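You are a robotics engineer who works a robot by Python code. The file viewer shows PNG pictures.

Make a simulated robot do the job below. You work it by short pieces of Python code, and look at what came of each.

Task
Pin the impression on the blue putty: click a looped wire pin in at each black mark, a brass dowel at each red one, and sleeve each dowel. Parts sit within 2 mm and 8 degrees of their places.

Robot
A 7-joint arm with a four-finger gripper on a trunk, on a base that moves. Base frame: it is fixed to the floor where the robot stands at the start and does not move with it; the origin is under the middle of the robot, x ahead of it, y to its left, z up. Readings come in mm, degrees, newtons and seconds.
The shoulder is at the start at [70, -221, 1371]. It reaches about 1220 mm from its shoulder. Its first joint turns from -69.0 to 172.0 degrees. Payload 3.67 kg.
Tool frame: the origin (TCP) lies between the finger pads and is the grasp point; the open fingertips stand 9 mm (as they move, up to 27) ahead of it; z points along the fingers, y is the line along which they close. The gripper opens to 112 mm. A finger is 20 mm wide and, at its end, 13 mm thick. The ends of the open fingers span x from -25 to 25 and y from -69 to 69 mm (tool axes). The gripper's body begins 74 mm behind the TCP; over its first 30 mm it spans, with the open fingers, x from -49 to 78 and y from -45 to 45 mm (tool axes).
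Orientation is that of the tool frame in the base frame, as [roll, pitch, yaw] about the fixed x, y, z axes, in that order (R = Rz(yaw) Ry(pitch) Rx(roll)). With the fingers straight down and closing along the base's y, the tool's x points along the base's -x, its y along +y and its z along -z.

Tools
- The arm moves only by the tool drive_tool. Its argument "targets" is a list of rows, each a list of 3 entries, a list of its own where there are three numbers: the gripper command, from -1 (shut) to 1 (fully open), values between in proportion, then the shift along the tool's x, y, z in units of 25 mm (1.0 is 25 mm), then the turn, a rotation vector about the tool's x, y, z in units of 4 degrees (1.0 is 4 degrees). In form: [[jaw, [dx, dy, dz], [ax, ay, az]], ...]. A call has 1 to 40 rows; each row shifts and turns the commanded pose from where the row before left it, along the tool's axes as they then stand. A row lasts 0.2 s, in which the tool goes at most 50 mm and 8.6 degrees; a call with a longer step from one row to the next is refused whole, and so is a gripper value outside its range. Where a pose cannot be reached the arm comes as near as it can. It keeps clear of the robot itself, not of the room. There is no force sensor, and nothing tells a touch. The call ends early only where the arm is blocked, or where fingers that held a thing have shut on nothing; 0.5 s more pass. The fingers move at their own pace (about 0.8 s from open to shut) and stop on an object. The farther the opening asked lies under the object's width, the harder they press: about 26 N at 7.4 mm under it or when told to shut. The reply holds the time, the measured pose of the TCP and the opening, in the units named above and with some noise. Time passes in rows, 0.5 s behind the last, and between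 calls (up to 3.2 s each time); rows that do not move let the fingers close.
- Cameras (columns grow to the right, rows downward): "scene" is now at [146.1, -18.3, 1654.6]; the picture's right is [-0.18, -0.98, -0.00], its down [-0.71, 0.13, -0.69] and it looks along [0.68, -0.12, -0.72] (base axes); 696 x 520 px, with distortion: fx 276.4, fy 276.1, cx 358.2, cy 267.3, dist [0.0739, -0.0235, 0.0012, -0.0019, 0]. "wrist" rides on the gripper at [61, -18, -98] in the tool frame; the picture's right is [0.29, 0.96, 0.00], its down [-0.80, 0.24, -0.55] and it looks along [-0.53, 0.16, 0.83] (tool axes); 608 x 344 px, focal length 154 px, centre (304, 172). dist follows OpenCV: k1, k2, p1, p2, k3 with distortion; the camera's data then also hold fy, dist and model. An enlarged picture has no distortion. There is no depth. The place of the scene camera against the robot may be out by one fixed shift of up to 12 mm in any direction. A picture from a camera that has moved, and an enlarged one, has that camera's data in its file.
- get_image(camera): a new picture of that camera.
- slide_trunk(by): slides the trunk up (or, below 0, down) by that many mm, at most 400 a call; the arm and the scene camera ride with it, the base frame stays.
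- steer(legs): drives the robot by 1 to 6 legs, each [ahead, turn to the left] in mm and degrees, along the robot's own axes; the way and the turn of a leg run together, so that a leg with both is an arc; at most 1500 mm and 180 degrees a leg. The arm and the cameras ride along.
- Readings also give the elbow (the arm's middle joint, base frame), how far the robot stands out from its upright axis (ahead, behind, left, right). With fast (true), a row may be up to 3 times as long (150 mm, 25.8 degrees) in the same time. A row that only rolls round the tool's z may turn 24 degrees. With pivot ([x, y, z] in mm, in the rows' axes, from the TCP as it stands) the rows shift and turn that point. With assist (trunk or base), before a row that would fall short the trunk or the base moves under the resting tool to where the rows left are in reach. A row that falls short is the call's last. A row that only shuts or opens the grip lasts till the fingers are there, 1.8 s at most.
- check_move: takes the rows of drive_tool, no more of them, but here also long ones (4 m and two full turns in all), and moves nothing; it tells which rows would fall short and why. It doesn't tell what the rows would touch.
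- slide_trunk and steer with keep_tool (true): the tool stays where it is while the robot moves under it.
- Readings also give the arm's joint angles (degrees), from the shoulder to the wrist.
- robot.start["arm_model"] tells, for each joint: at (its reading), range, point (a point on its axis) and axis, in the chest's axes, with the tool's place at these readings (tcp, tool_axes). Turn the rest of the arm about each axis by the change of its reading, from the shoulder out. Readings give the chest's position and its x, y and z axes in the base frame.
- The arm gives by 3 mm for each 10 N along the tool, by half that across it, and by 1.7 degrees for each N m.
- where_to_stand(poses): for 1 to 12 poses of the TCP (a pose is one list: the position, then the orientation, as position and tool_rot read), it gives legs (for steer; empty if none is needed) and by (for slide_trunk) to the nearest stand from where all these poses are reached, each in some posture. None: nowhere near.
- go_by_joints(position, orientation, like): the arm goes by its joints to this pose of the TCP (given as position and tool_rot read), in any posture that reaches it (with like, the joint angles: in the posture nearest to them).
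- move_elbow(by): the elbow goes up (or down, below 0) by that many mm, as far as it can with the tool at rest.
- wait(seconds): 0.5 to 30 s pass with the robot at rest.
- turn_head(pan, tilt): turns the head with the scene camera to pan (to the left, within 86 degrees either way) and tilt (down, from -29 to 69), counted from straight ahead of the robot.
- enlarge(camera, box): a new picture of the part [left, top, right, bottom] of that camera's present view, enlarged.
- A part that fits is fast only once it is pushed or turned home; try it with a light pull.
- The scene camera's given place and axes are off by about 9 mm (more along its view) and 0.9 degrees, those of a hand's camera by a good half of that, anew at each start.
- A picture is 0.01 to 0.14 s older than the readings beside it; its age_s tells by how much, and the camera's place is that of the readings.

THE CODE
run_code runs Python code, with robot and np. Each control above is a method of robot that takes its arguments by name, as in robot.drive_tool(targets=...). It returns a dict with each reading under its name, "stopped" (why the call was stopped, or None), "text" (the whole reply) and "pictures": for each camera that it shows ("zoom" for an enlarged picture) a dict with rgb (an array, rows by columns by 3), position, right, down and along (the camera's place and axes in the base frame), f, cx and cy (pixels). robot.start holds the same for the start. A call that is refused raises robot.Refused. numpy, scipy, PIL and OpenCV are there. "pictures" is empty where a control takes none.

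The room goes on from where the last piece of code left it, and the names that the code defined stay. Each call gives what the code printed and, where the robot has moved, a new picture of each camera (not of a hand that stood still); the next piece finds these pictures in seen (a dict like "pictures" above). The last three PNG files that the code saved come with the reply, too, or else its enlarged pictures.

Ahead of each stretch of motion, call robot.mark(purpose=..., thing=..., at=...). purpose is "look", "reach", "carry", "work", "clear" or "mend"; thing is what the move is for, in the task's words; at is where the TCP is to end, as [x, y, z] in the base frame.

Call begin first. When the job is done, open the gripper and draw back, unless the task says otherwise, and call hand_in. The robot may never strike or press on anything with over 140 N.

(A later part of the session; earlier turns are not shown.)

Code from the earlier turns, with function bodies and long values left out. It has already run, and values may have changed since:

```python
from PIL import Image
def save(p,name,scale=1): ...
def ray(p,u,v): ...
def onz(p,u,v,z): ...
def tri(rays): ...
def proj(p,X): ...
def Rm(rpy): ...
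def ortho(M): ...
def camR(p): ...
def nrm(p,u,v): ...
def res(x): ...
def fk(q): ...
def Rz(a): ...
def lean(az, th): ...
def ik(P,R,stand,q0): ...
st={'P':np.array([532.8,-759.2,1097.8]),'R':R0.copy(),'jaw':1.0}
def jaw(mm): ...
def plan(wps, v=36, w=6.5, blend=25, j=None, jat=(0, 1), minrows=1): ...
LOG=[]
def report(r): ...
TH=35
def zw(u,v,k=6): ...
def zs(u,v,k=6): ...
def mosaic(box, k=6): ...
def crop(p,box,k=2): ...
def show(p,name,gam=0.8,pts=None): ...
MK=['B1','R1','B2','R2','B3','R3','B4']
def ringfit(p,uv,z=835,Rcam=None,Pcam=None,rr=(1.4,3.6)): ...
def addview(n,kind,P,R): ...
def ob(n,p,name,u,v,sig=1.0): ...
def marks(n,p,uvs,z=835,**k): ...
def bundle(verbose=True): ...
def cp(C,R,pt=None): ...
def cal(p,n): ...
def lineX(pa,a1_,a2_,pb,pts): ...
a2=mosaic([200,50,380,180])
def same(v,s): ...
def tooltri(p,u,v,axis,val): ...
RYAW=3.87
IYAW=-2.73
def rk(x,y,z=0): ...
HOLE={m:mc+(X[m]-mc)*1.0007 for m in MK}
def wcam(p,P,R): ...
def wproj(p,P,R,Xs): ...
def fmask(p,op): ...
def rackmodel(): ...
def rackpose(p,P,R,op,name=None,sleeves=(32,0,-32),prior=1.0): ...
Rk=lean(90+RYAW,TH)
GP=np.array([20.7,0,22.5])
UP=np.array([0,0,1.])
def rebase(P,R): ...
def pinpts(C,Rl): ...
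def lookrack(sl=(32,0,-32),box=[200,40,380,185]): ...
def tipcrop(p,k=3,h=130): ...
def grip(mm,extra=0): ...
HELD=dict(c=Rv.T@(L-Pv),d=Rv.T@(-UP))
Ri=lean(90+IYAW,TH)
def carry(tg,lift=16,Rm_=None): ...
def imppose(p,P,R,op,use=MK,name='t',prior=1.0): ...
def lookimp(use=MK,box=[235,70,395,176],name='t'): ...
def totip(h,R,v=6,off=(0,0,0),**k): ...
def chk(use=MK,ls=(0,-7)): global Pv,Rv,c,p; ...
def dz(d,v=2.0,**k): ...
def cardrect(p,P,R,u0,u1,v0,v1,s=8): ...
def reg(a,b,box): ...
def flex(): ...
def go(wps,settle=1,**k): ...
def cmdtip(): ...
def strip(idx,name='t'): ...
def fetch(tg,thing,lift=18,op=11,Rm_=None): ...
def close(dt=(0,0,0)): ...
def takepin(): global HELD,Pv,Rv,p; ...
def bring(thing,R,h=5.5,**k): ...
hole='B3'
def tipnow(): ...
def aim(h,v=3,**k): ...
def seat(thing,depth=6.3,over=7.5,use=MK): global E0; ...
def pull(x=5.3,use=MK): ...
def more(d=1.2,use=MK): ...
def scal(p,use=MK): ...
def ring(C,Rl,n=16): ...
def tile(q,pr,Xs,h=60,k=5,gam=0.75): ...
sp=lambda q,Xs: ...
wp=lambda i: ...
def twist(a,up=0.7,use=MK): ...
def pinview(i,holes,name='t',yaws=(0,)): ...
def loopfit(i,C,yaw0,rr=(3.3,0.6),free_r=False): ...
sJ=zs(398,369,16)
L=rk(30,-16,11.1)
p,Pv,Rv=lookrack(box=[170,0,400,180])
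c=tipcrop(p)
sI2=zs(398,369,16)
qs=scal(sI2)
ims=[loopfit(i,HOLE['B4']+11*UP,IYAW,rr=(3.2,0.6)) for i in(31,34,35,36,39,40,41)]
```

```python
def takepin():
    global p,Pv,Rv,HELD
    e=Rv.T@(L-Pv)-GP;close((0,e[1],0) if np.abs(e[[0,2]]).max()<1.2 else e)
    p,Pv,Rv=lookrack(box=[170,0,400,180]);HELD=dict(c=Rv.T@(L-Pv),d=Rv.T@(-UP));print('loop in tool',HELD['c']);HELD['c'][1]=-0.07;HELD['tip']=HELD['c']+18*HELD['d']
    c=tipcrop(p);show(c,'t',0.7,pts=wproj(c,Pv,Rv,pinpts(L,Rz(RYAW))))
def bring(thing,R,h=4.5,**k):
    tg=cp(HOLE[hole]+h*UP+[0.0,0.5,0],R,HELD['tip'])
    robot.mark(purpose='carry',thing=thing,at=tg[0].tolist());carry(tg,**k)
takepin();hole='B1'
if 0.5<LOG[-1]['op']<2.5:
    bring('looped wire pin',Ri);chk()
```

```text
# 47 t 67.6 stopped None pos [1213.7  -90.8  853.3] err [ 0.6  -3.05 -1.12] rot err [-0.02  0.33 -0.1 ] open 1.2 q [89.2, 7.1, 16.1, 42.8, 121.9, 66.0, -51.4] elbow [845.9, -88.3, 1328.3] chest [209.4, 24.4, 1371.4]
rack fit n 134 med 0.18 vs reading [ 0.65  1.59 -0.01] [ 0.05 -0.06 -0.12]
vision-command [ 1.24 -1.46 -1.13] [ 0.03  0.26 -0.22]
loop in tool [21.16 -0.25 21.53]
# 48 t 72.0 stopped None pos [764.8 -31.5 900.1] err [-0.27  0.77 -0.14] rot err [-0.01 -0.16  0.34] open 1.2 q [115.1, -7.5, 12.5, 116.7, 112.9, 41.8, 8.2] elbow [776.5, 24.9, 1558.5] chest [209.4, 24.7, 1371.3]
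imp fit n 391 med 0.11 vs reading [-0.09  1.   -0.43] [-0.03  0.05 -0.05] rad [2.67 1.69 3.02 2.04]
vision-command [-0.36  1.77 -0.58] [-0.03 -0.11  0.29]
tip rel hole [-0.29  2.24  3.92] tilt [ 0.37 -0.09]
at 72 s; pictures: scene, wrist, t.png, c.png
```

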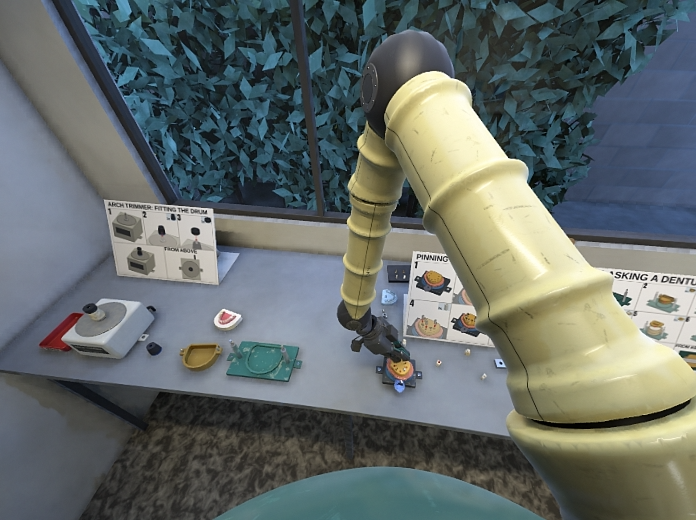

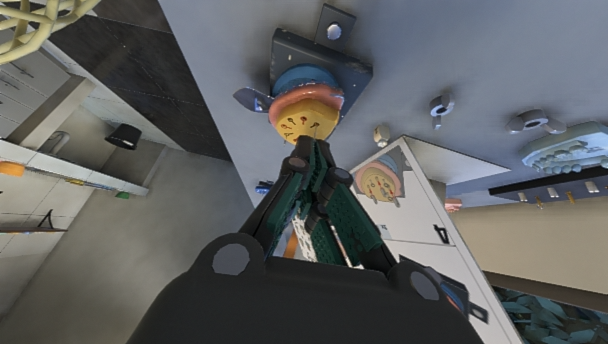

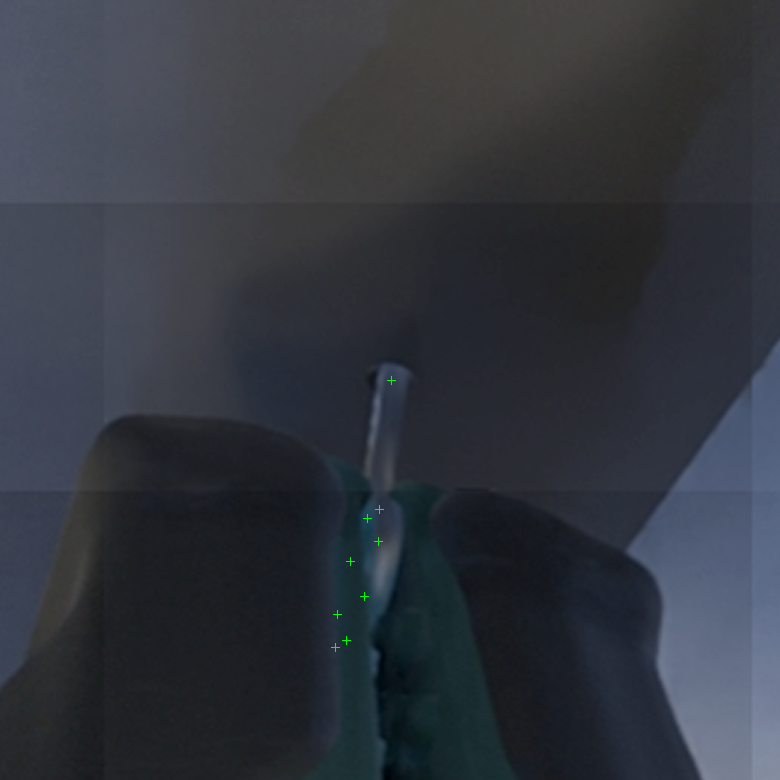

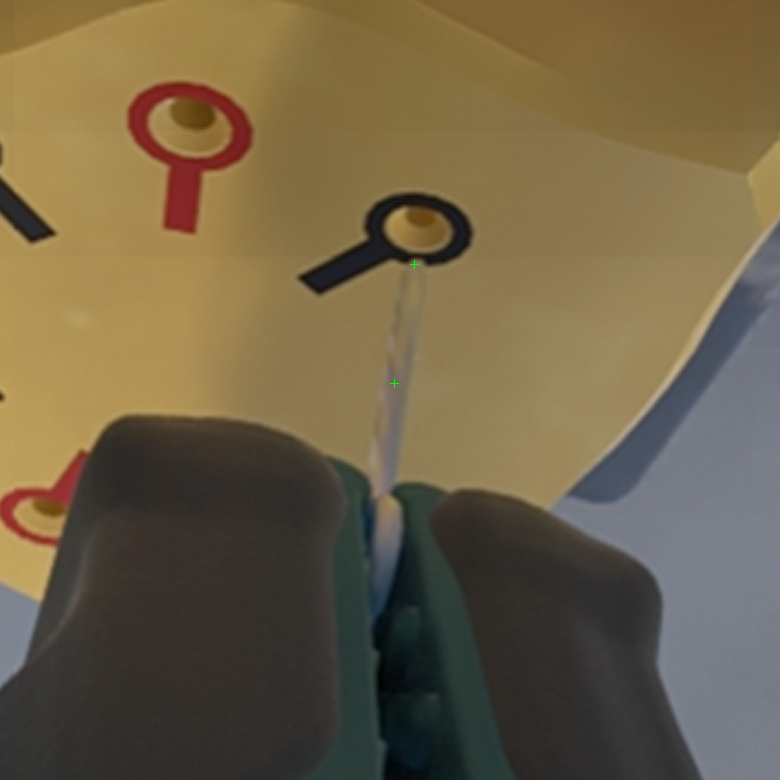

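```python
aim(1.0);chk()
```

```text
step [ 0.29 -2.24 -2.92]
rows 3 # 49 t 73.0 stopped None pos [764.4 -35.3 896.7] err [-0.96 -0.79 -0.63] rot err [-0.01 -0.16  0.34] open 1.2 q [114.9, -7.4, 12.2, 116.6, 112.5, 41.6, 8.3] elbow [781.2, 23.6, 1553.7] chest [209.3, 24.7, 1371.3]
imp fit n 393 med 0.11 vs reading [1.16 1.11 0.29] [-0.04  0.04 -0.06] rad [2.67 1.69 3.03 2.03]
vision-command [ 0.2   0.32 -0.33] [-0.04 -0.12  0.28]
tip rel hole [ 0.57 -1.45  1.25] tilt [ 0.38 -0.1 ]
at 73 s; pictures: scene, wrist, c.png
```

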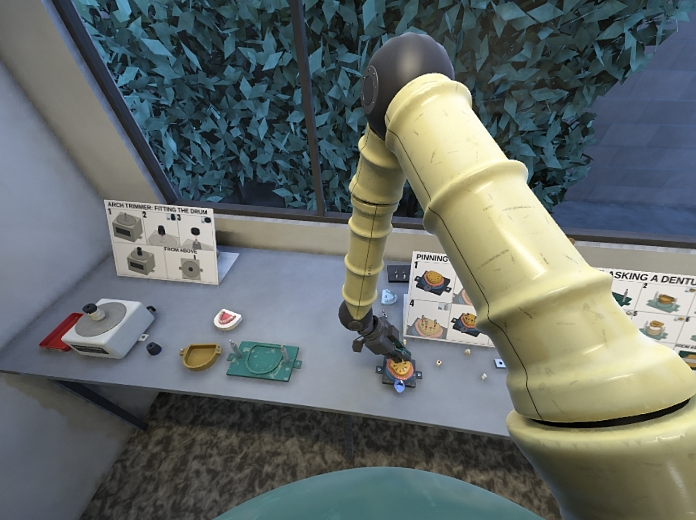

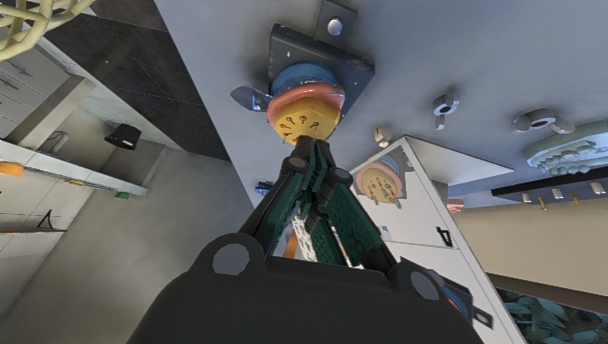

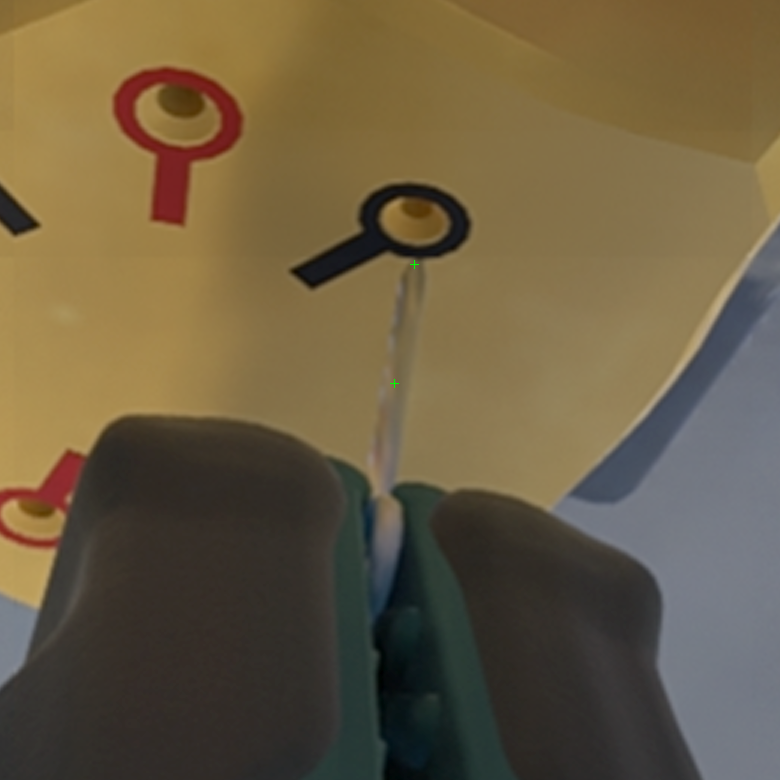

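```python
aim(0.5,v=1.2,settle=2);chk()
```

```text
step [-0.57  1.45 -0.75]
rows 4 # 50 t 73.9 stopped None pos [765.4 -32.8 896.7] err [0.61 0.26 0.12] rot err [-0.21 -0.15  0.05] open 1.2 q [114.7, -7.6, 12.2, 116.5, 112.5, 41.6, 8.5] elbow [780.8, 25.8, 1553.5] chest [209.2, 24.8, 1371.3]
imp fit n 380 med 0.11 vs reading [-0.58 -0.07 -0.93] [0.05 0.01 0.21] rad [2.67 1.69 3.02 2.03]
vision-command [ 0.02  0.19 -0.81] [-0.16 -0.14  0.26]
tip rel hole [-0.16 -0.23  0.01] tilt [ 0.4  -0.22]
at 74 s; pictures: scene, wrist, c.png
```

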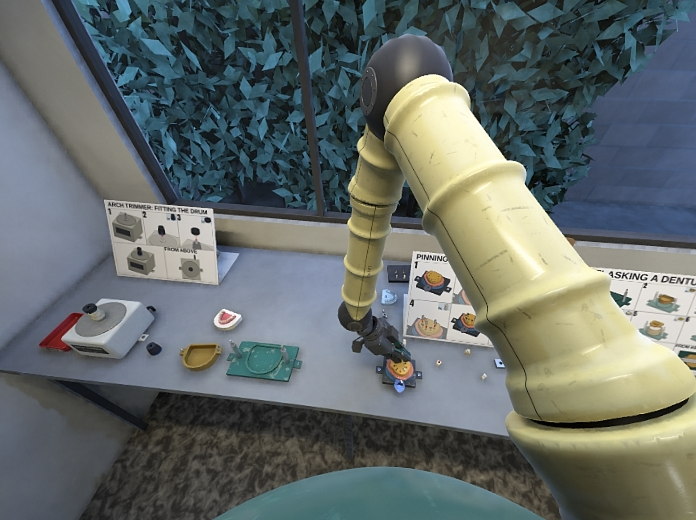

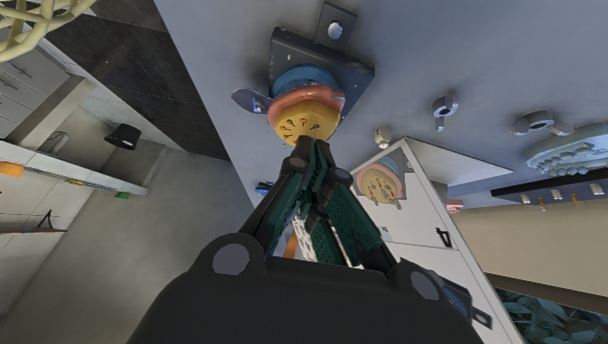

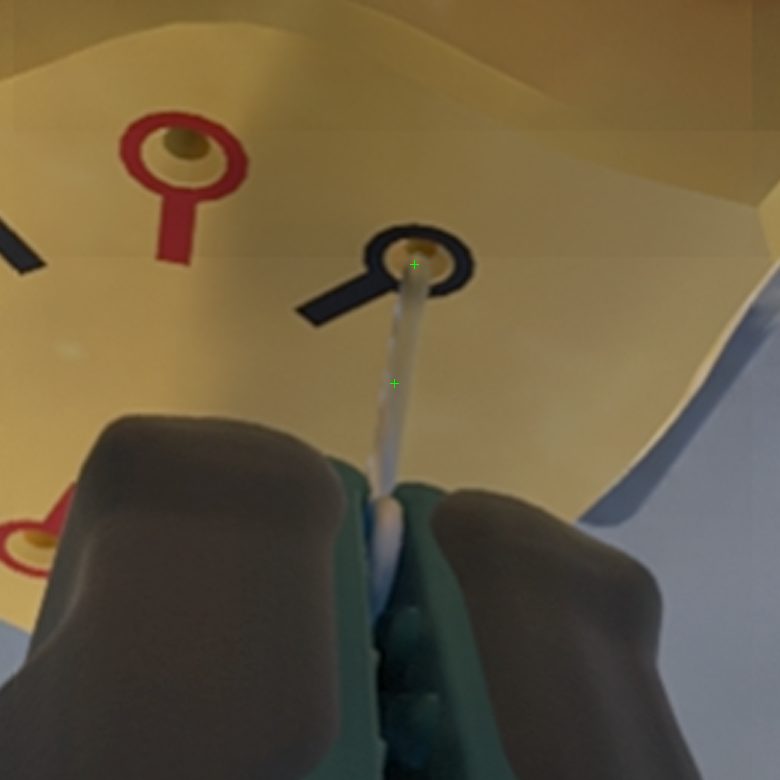

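```python
import io,contextlib
def q(fn,*a,**k):
    with contextlib.redirect_stdout(io.StringIO()): return fn(*a,**k)
def line(): print(len(LOG)-1,'cmd',cmdtip(),'tip',tipnow(),'lag',(Pv-st['P'])[2].round(2),'open',LOG[-1]['op'],'stop',LOG[-1]['r']['stopped'])
robot.mark(purpose='work',thing='looped wire pin',at=cp(HOLE[hole]-7*UP,st['R'],HELD['tip'])[0].tolist())
for d in ([0.1,0.1,-2.5],[0,0,-2.5],[0,0,-2.0],[0,-0.1,-2.0],[0,-0.25,-2.0],[0,-0.35,-3.0]):
    q(go,[(st['P']+d,st['R'])],v=1.6,settle=1);q(chk);line()
strip(range(len(LOG)-7,len(LOG)))
```

```text
51 cmd [-0.17 -0.19 -1.67] tip [-0.15 -0.2  -1.19] lag 0.49 open 1.2 stop None
52 cmd [-0.17 -0.19 -4.17] tip [-0.12 -0.23 -2.98] lag 1.2 open 1.2 stop None
53 cmd [-0.17 -0.19 -6.17] tip [-0.06 -0.22 -4.97] lag 1.2 open 1.2 stop None
54 cmd [-0.17 -0.29 -8.17] tip [ 0.01 -0.15 -7.19] lag 0.99 open 1.2 stop None
55 cmd [ -0.17  -0.54 -10.17] tip [ 0.06 -0.16 -7.77] lag 2.4 open 1.2 stop None
56 cmd [ -0.17  -0.89 -13.17] tip [ 0.15 -0.01 -8.67] lag 4.51 open 1.2 stop None
at 78 s; pictures: scene, wrist, c.png, t.png
```

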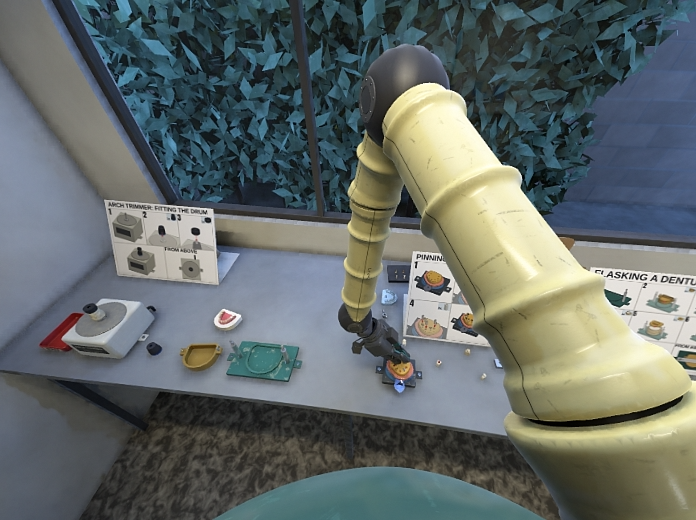

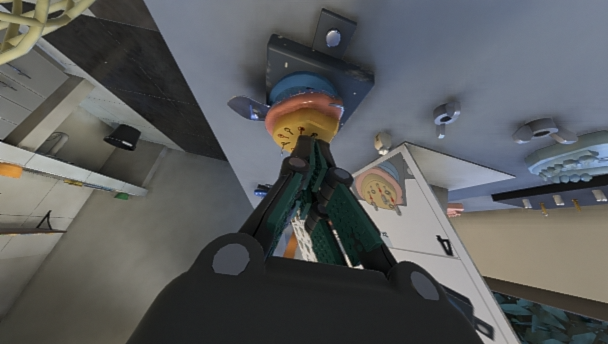

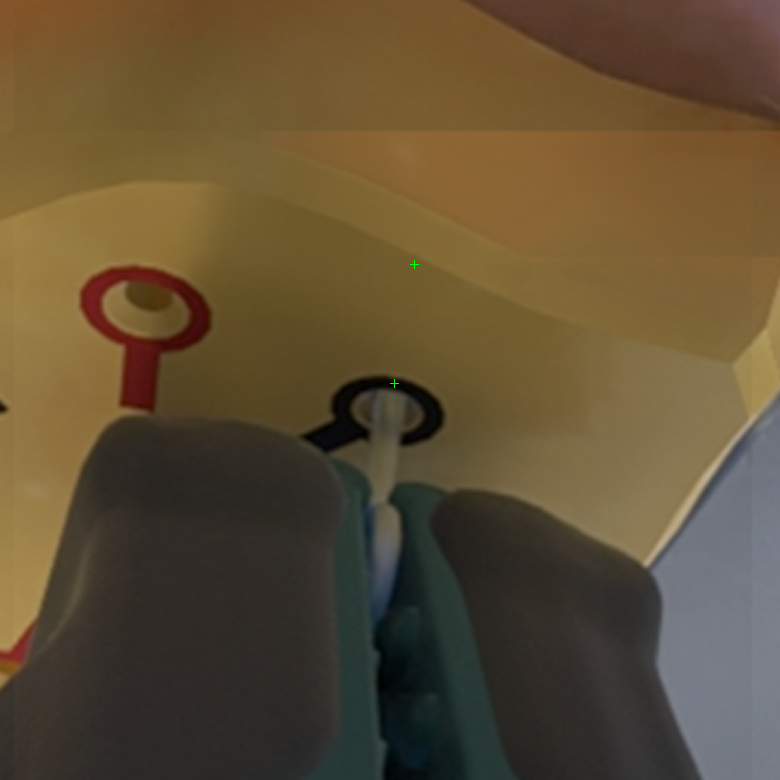

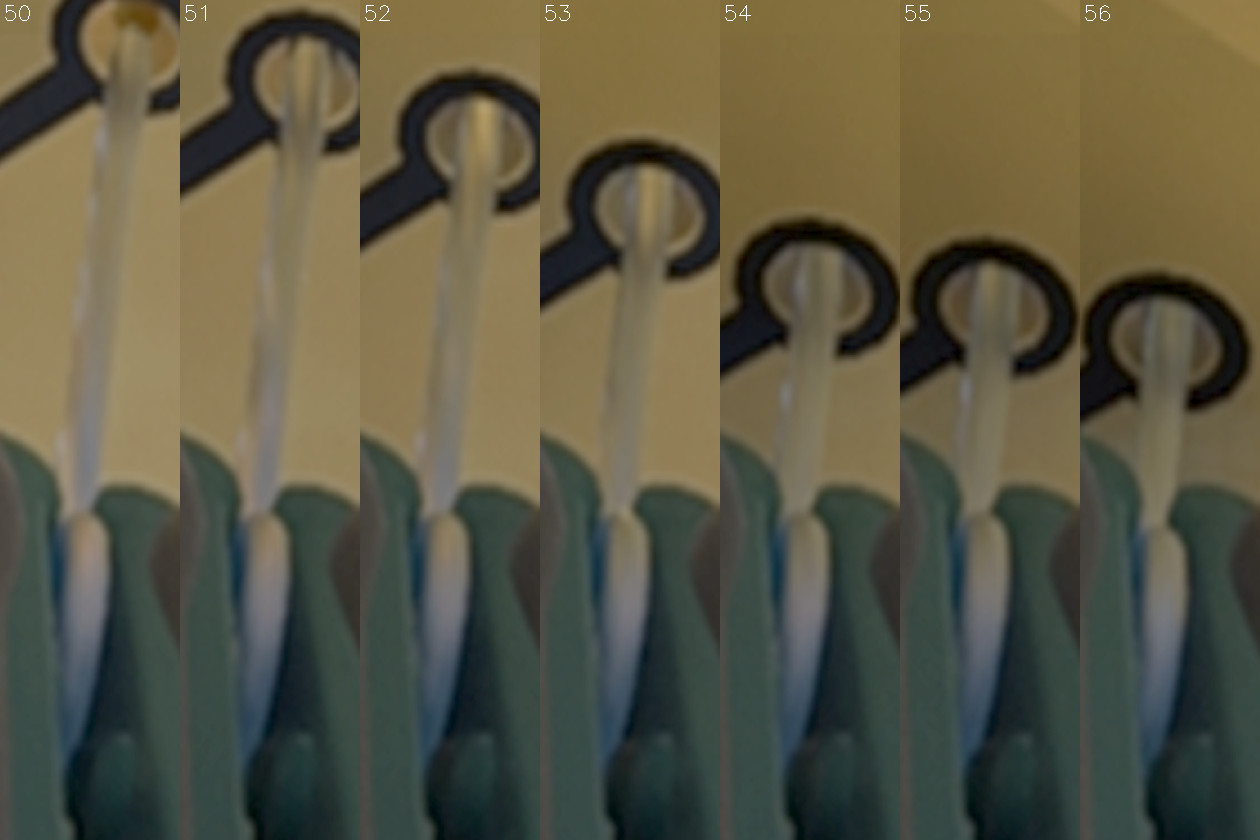

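```python
def pull(x=3.8,use=MK):
    z0=tipnow()[2];h=st['R'][:,0].copy();h[2]=0;h/=np.linalg.norm(h)
    q(go,[(st['P']+(z0+x-cmdtip()[2])*UP+0.7*h,st['R'])],v=3,settle=2);q(chk,use);line();print('  rose',(tipnow()[2]-z0).round(2))
def letgo(thing,op,use=MK):
    robot.mark(purpose='clear',thing=thing,at=(st['P']+18*UP).tolist());z0=tipnow()[2]
    q(grip,op,extra=1);q(chk,use);line();print('  sprang',(tipnow()[2]-z0).round(2))
pull()
```

```text
57 cmd [-0.14 -0.19 -4.87] tip [ 0.32 -0.   -7.02] lag -2.15 open 1.2 stop None
  rose 1.65
at 80 s; pictures: scene, wrist, c.png
```

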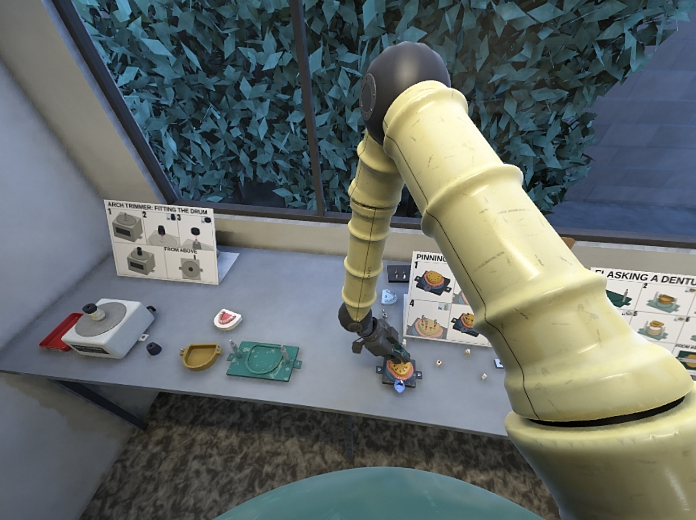

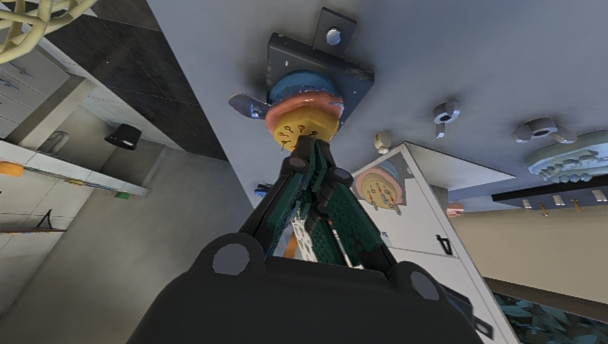

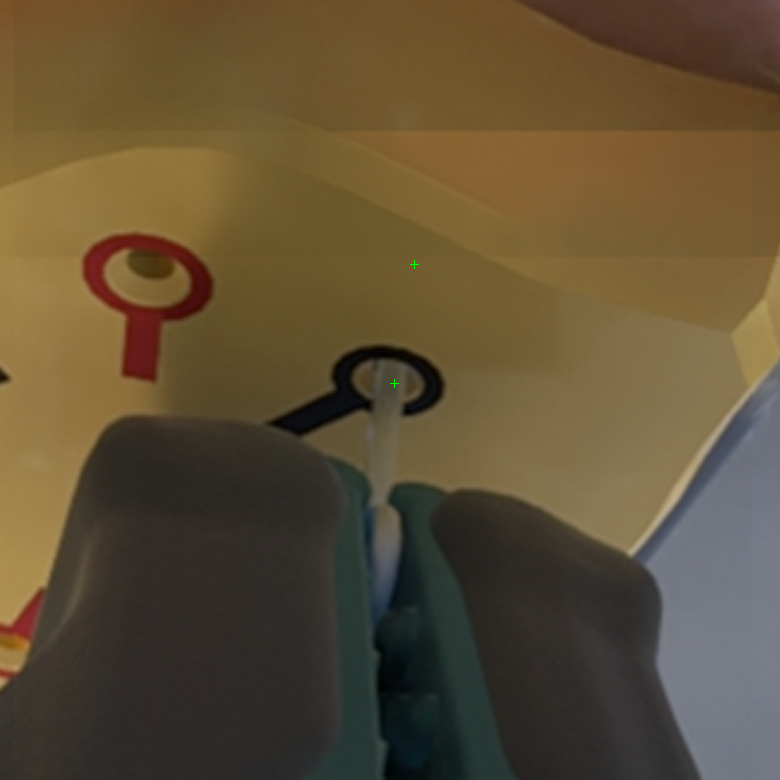

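```python
letgo('looped wire pin',6.5)
Image.fromarray(np.hstack([loopfit(len(LOG)-1,HOLE[hole]+11*UP,IYAW,rr=(3.2,0.6)),loopfit(45,HOLE['B3']+11*UP,IYAW,rr=(3.2,0.6)),loopfit(46,rk(30,-16,11),RYAW,rr=(3.2,0.6)),loopfit(4,rk(30,48,11),RYAW,rr=(3.2,0.6))])).save('t.png')
```

```text
58 cmd [-0.14 -0.19 -4.87] tip [ 1.53  0.07 -5.71] lag -0.85 open 7.2 stop None
  sprang 1.31
58 side,up,yaw,R,r [-0.02  0.31 -0.27  3.2   0.6 ] e1 [-0.99 -0.15  0.  ]
45 side,up,yaw,R,r [-0.13 -0.59  2.94  3.2   0.6 ] e1 [-0.98 -0.22  0.  ]
46 side,up,yaw,R,r [ 0.21 -0.13 -0.83  3.2   0.6 ] e1 [-0.96 -0.27  0.  ]
4 side,up,yaw,R,r [ 0.22  0.07 -1.52  3.2   0.6 ] e1 [-0.96 -0.26  0.  ]
at 81 s; pictures: scene, wrist, c.png, t.png
```

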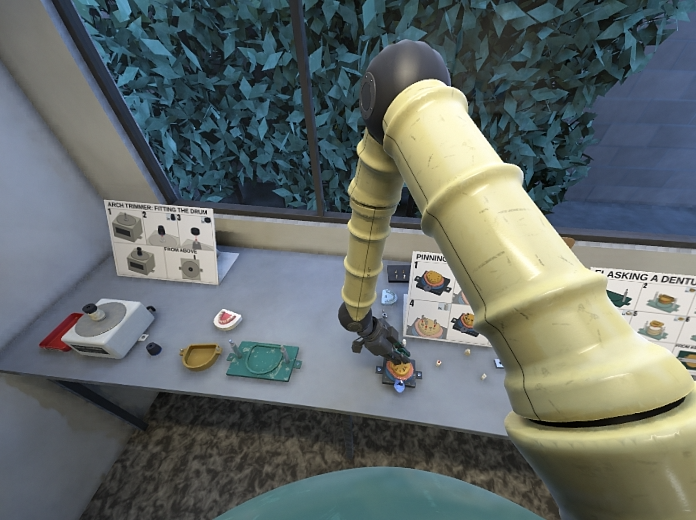

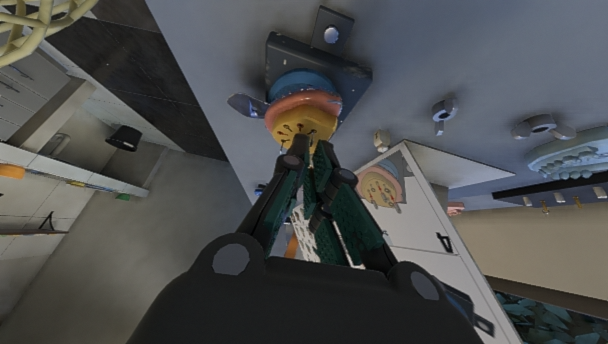

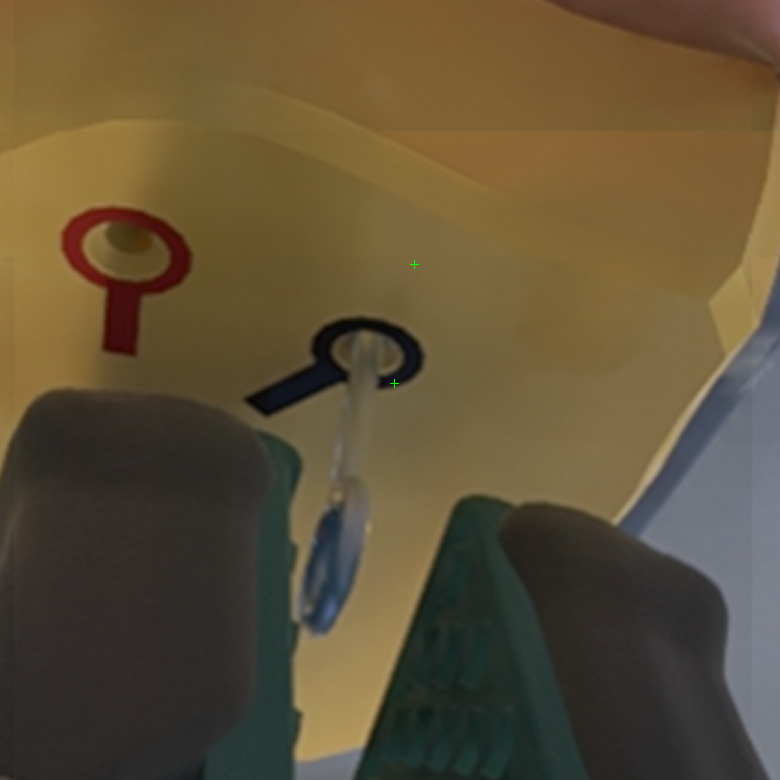

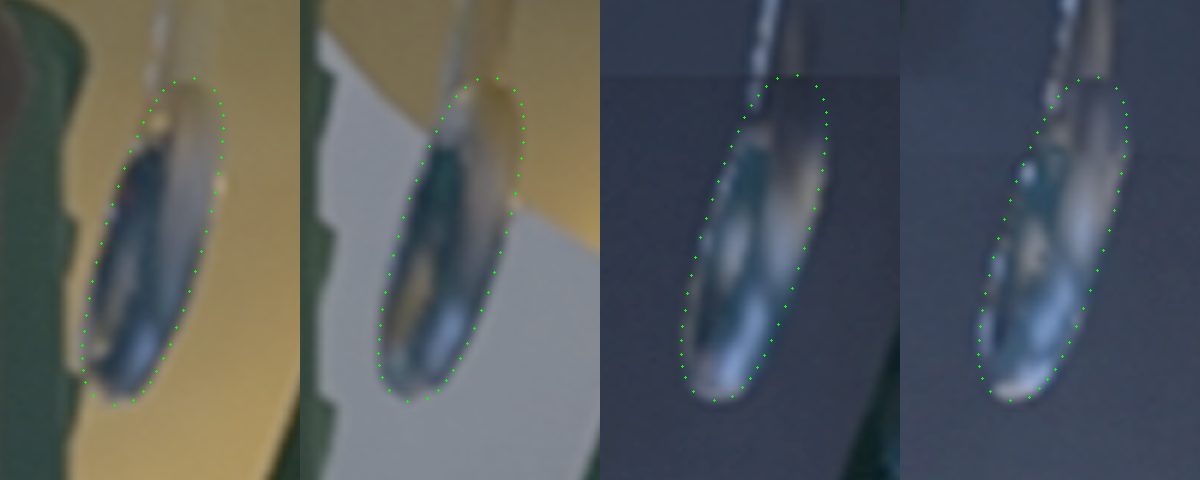

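```python
robot.mark(purpose='work',thing='looped wire pin',at=(st['P']-2*UP).tolist())
Lc=HOLE[hole]+11.4*UP;e=Rv.T@(Lc-Pv);print(e)
q(close,(0,0.6*e[1],0));q(chk)
HELD=dict(c=Rv.T@(Lc-Pv),d=Rv.T@(-UP));HELD['c'][1]=-0.07;HELD['tip']=HELD['c']+18*HELD['d'];line()
def press(cmd=-13.0,use=MK,lat=0.7):
    t=tipnow();h=st['R'][:,0].copy();h[2]=0;h/=np.linalg.norm(h)
    q(go,[(st['P']+[-0.6*t[0],-0.6*t[1],cmd-cmdtip()[2]]-lat*h,st['R'])],v=3,settle=1);q(chk,use);line()
press();pull(2.7);strip(range(len(LOG)-4,len(LOG)))
```

```text
[21.55 -1.47 22.34]
59 cmd [-1.15 -0.2  -5.59] tip [-0.15  0.01 -6.6 ] lag -1.01 open 1.1 stop None
60 cmd [ -1.1  -0.9 -13. ] tip [-0.12  0.2  -9.38] lag 3.62 open 1.1 stop None
61 cmd [-1.06 -0.2  -6.68] tip [-0.15  0.28 -8.2 ] lag -1.53 open 1.1 stop None
  rose 1.18
at 84 s; pictures: scene, wrist, c.png, t.png
```

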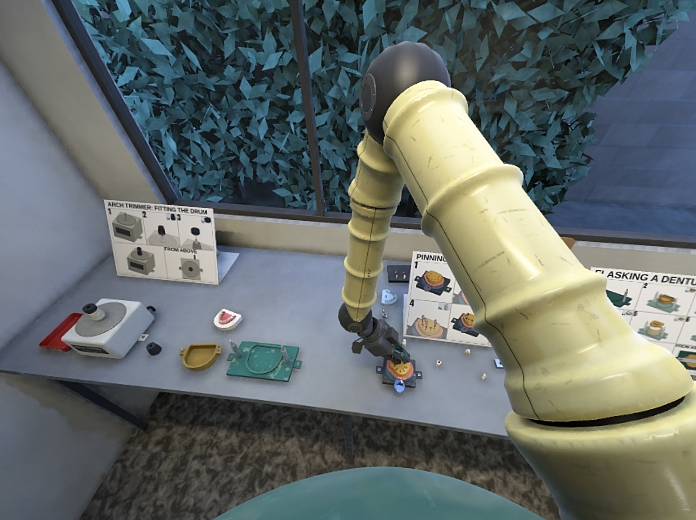

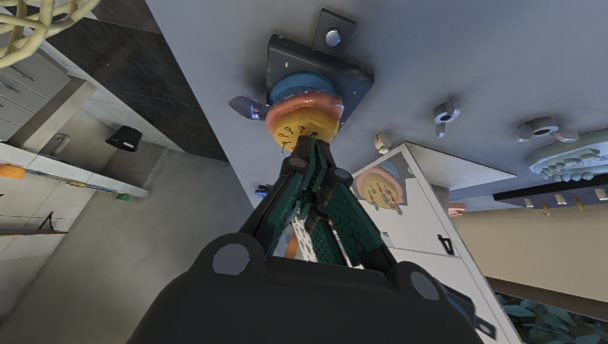

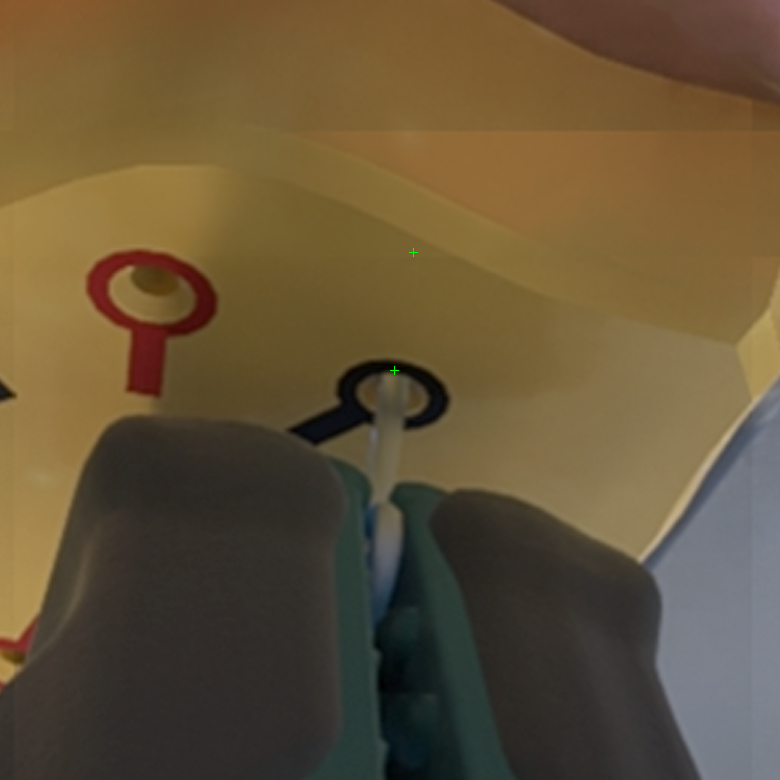

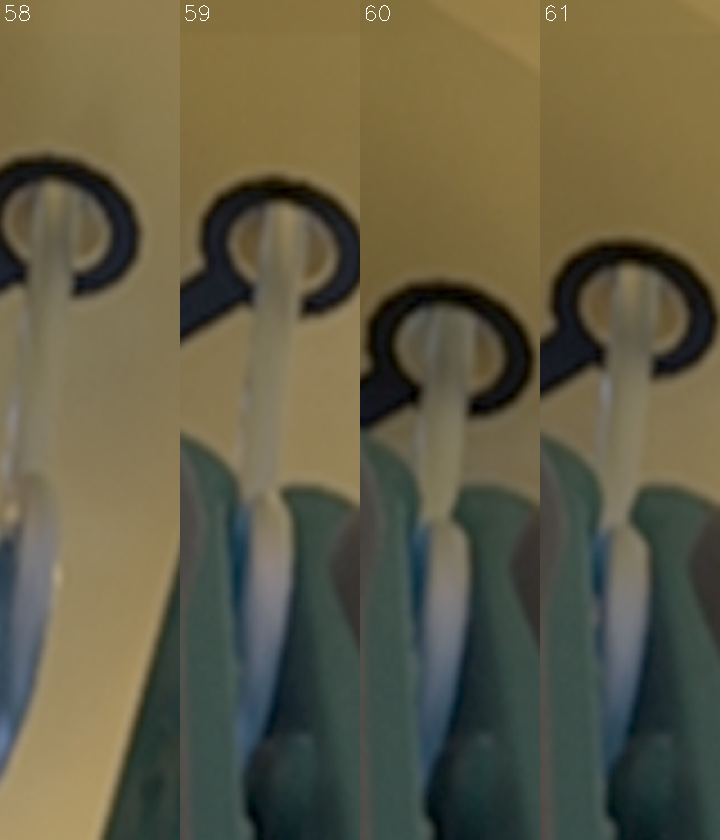

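```python
letgo('looped wire pin',7)
im0=loopfit(len(LOG)-1,HOLE[hole]+11*UP,IYAW,rr=(3.2,0.6))
hole='B4';L=HOLE[hole]+[0,-1.1,11.0];R4=lean(90+IYAW,TH-4.2);tg=cp(L+[-0.5,0,0.6],R4,GP)
robot.mark(purpose='mend',thing='looped wire pin',at=tg[0].tolist())
go([(st['P']+19*UP,st['R']),(tg[0]+17*UP,R4),tg],v=10,blend=6,settle=2)
q(chk);print('loop in tool',Rv.T@(L-Pv))
Image.fromarray(np.hstack([im0,loopfit(len(LOG)-1,HOLE['B1']+11*UP,IYAW,rr=(3.2,0.6)),loopfit(len(LOG)-1,HOLE['B4']+11*UP,IYAW,rr=(3.2,0.6))])).save('t.png')
```

```text
62 cmd [-1.06 -0.2  -6.68] tip [-0.07 -0.25 -7.17] lag -0.51 open 7.5 stop None
  sprang 1.03
62 side,up,yaw,R,r [ 0.2  -0.65  0.01  3.2   0.6 ] e1 [-0.99 -0.16  0.  ]
rows 12 # 63 t 87.8 stopped None pos [762.  -65.6 890. ] err [-1.02  1.03  0.5 ] rot err [ 0.    0.09 -0.12] open 7.5 q [115.6, -6.0, 8.3, 119.8, 107.3, 33.8, 11.0] elbow [787.9, 10.2, 1561.4] chest [208.8, 27.2, 1369.8]
loop in tool [21.07  1.71 24.72]
63 side,up,yaw,R,r [ 0.12 -0.64 -1.48  3.2   0.6 ] e1 [-0.96 -0.28  0.  ]
63 side,up,yaw,R,r [-0.3   0.57 -4.61  3.2   0.6 ] e1 [-0.98 -0.18  0.  ]
at 88 s; pictures: scene, wrist, c.png, t.png
```

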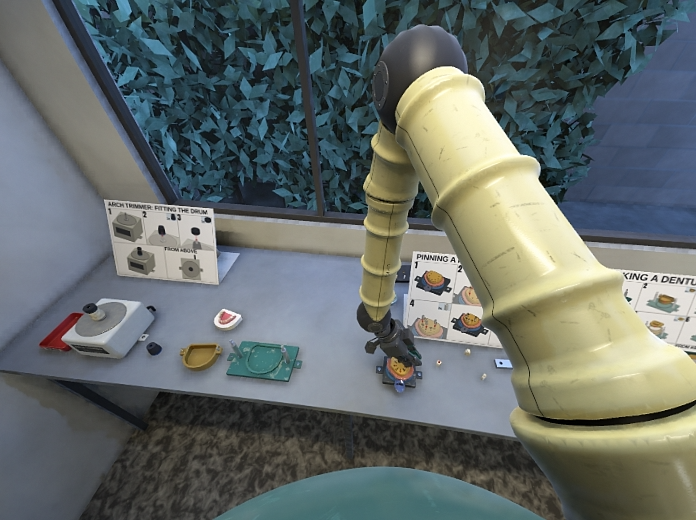

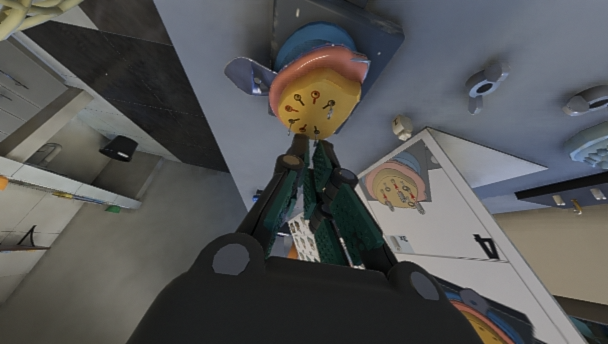

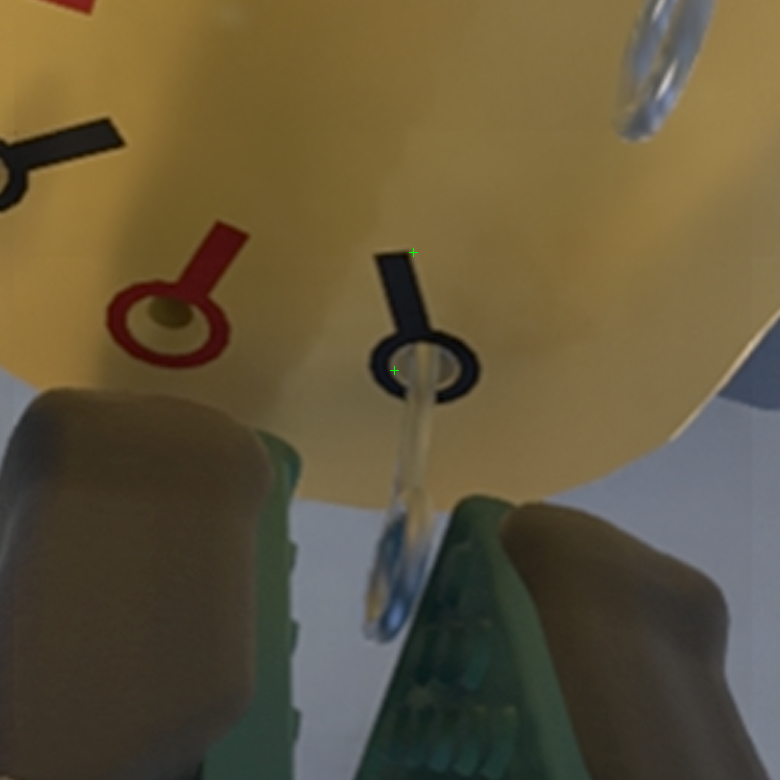

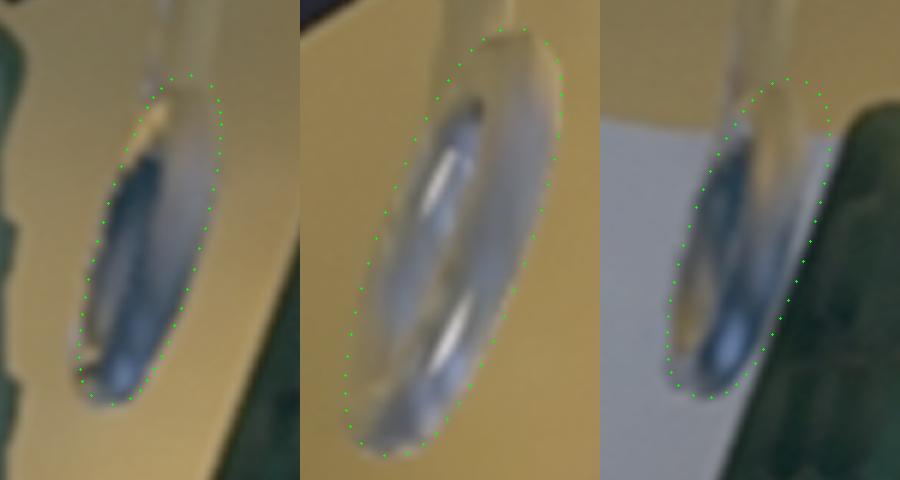

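```python
L=HOLE[hole]+[0.2,-1.1,11.0]
q(close,(0.3,1.4,1.6));q(chk)
HELD=dict(c=Rv.T@(L-Pv),d=Rv.T@np.array([0,np.sin(np.radians(4.2)),-np.cos(np.radians(4.2))]));print(HELD);HELD['c'][1]=-0.07;HELD['d'][1]=0.003;HELD['tip']=HELD['c']+18*HELD['d'];line()
t0=cmdtip()
go([cp(HOLE[hole]+[t0[0],t0[1],-3.5],lean(90+IYAW,TH-1),HELD['tip']),cp(HOLE[hole]+[0,0,2.8],Ri,HELD['tip'])],v=3,w=1.5,blend=1,settle=2);chk();line()
```

```text
{'c': array([20.64,  0.33, 22.21]), 'd': array([ 0.57, -0.  ,  0.82])}
64 cmd [ 0.92 -0.33 -7.6 ] tip [-0.1   0.23 -6.95] lag 0.65 open 1.4 stop None
rows 9 # 65 t 90.5 stopped None pos [763.4 -64.8 898.7] err [-0.24 -1.37 -0.11] rot err [-0.11 -0.16 -0.06] open 1.4 q [115.4, -6.9, 9.4, 118.7, 110.5, 38.8, 9.1] elbow [781.0, 19.8, 1557.4] chest [209.3, 27.1, 1371.5]
imp fit n 563 med 0.12 vs reading [0.32 0.83 0.29] [0.05 0.02 0.08] rad [2.68 1.68 3.03 2.02]
vision-command [ 0.09 -0.55  0.18] [-0.06 -0.14  0.02]
tip rel hole [ 0.2  -0.59  2.98] tilt [ 0.31 -0.1 ]
65 cmd [0.  0.  2.8] tip [ 0.2  -0.59  2.98] lag 0.18 open 1.4 stop None
at 91 s; pictures: scene, wrist, c.png
```

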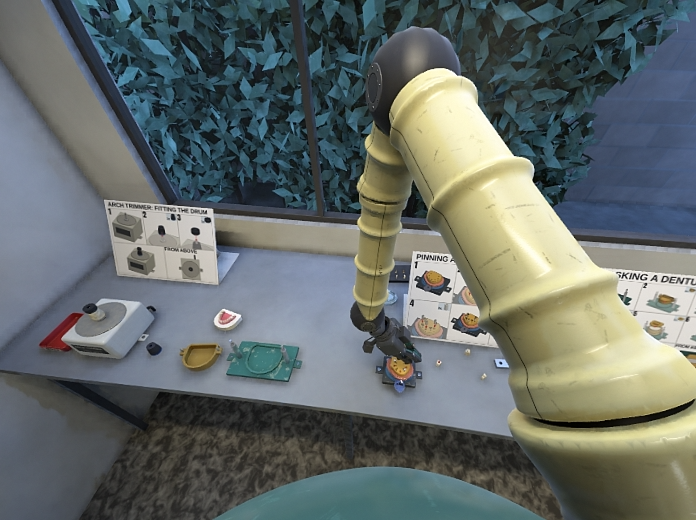

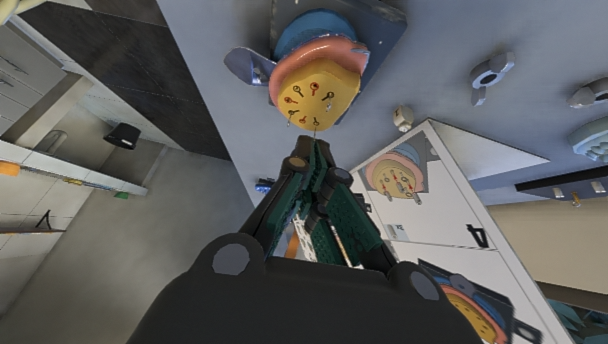

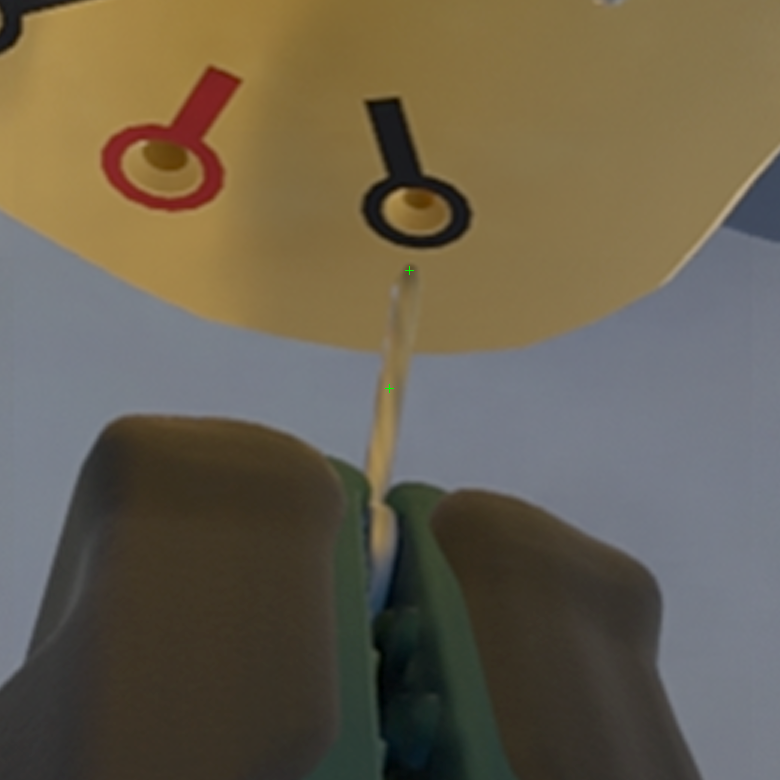

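```python
def enter(thing,depth=5.5,use=MK,gain=0.7,full=7):
    robot.mark(purpose='work',thing=thing,at=cp(HOLE[hole]-full*UP,st['R'],HELD['tip'])[0].tolist())
    t=tipnow();lat=np.r_[-gain*t[:2],0];dzc=-depth-cmdtip()[2]
    w=[(st['P']+lat+max(-(t[2]-1.0),0.4*dzc)*UP,st['R'])] if t[2]>1.5 else []
    q(go,w+[(st['P']+lat+dzc*UP,st['R'])],v=2.2,blend=0.5,settle=1);q(chk,use);line();t=tipnow()
    return t[2]<-depth+2.0 and np.abs(t[:2]).max()<0.9
if enter('looped wire pin'):
    press();pull(2.8)
strip(range(len(LOG)-4,len(LOG)))
```

```text
66 cmd [-0.14  0.42 -5.5 ] tip [-0.34 -0.08 -4.11] lag 1.39 open 1.4 stop None
67 cmd [  0.03  -0.24 -13.  ] tip [ 0.08 -0.29 -9.17] lag 3.82 open 1.4 stop None
68 cmd [ 0.06  0.46 -6.37] tip [-0.06 -0.34 -8.53] lag -2.14 open 1.4 stop None
  rose 0.64
at 95 s; pictures: scene, wrist, c.png, t.png
```

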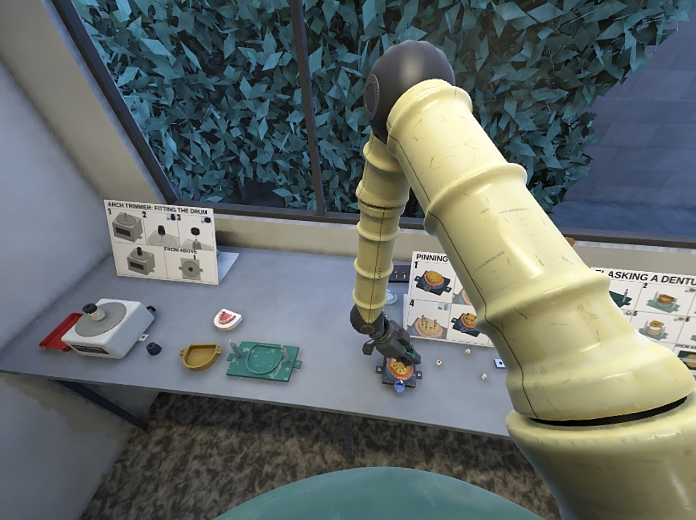

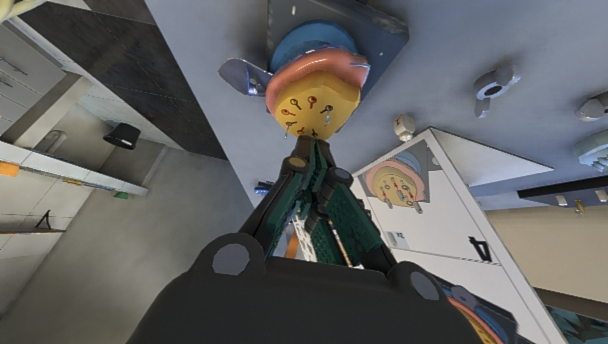

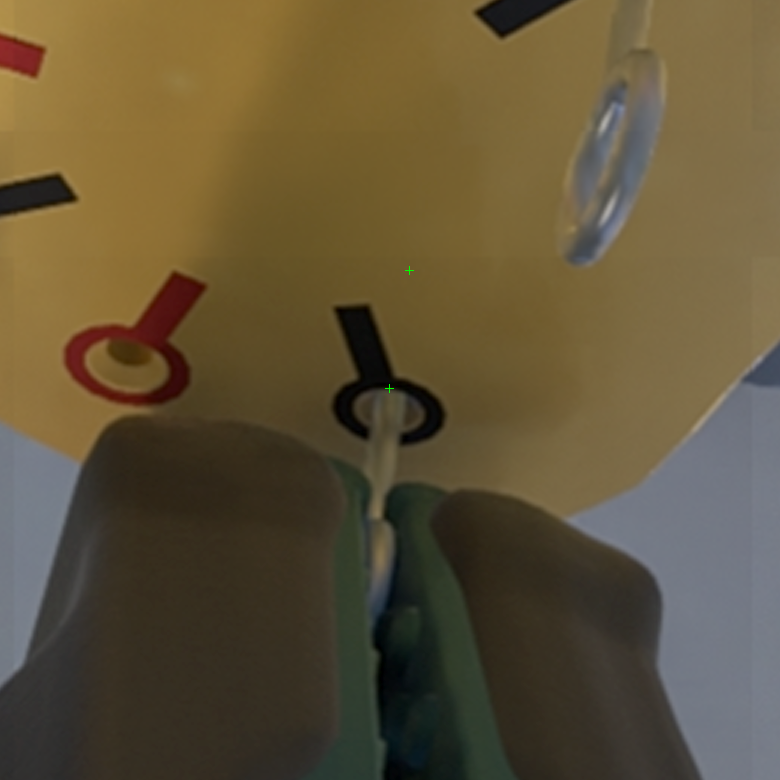

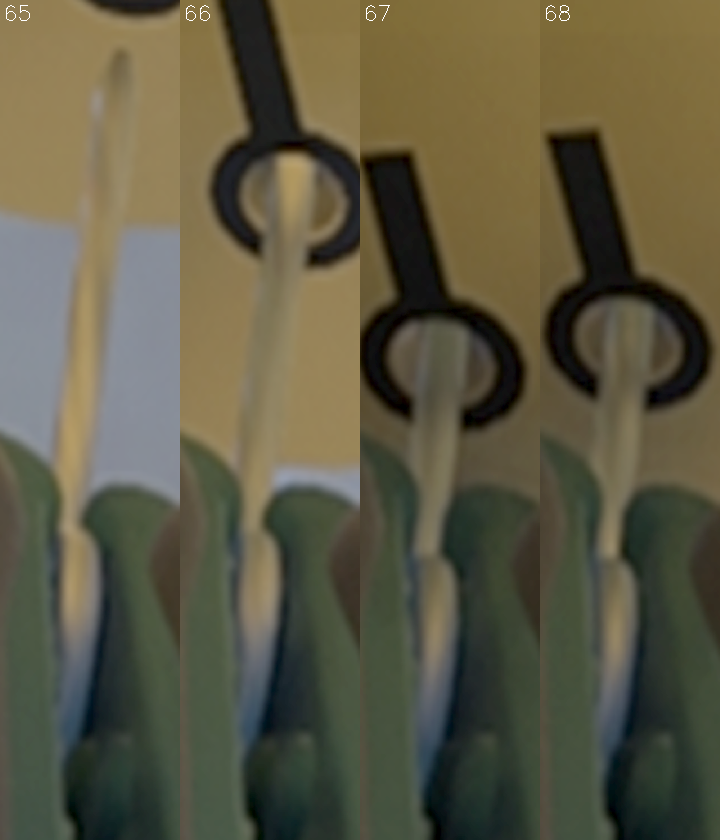

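```python
letgo('looped wire pin',7)
im0=loopfit(len(LOG)-1,HOLE[hole]+11*UP,IYAW,rr=(3.2,0.6))
EOFF=np.array([1.0,-1.0,-0.7])
L=rk(30,-48,11.1);fetch(cp(L,Rk,GP),'looped wire pin',lift=20,op=11)
p,Pv,Rv=lookrack(box=[150,0,420,180]);print('loop in tool',Rv.T@(L-Pv))
c=tipcrop(p);show(c,'c',0.7,pts=wproj(c,Pv,Rv,pinpts(L,Rz(RYAW))))
sI3=zs(398,369,16);show(sI3,'s')
```

```text
69 cmd [ 0.06  0.46 -6.37] tip [ 0.41  0.68 -7.76] lag -1.37 open 7.1 stop None
  sprang 0.77
69 side,up,yaw,R,r [-0.05 -0.58 -0.31  3.2   0.6 ] e1 [-0.99 -0.15  0.  ]
# 70 t 100.7 stopped None pos [1216.2 -119.7  854.3] err [ 1.13 -0.49 -0.22] rot err [-0.09 -0.09 -0.11] open 11.2 q [90.2, 9.0, 15.1, 44.8, 121.4, 64.1, -51.4] elbow [849.8, -112.4, 1335.8] chest [209.4, 26.2, 1370.1]
rack fit n 107 med 0.12 vs reading [ 0.03  0.57 -0.8 ] [ 0.05 -0.03 -0.24]
vision-command [ 1.16  0.08 -1.02] [-0.04 -0.12 -0.35]
loop in tool [19.66 -0.31 22.83]
at 101 s; pictures: scene, wrist, t.png, c.png, s.png
```

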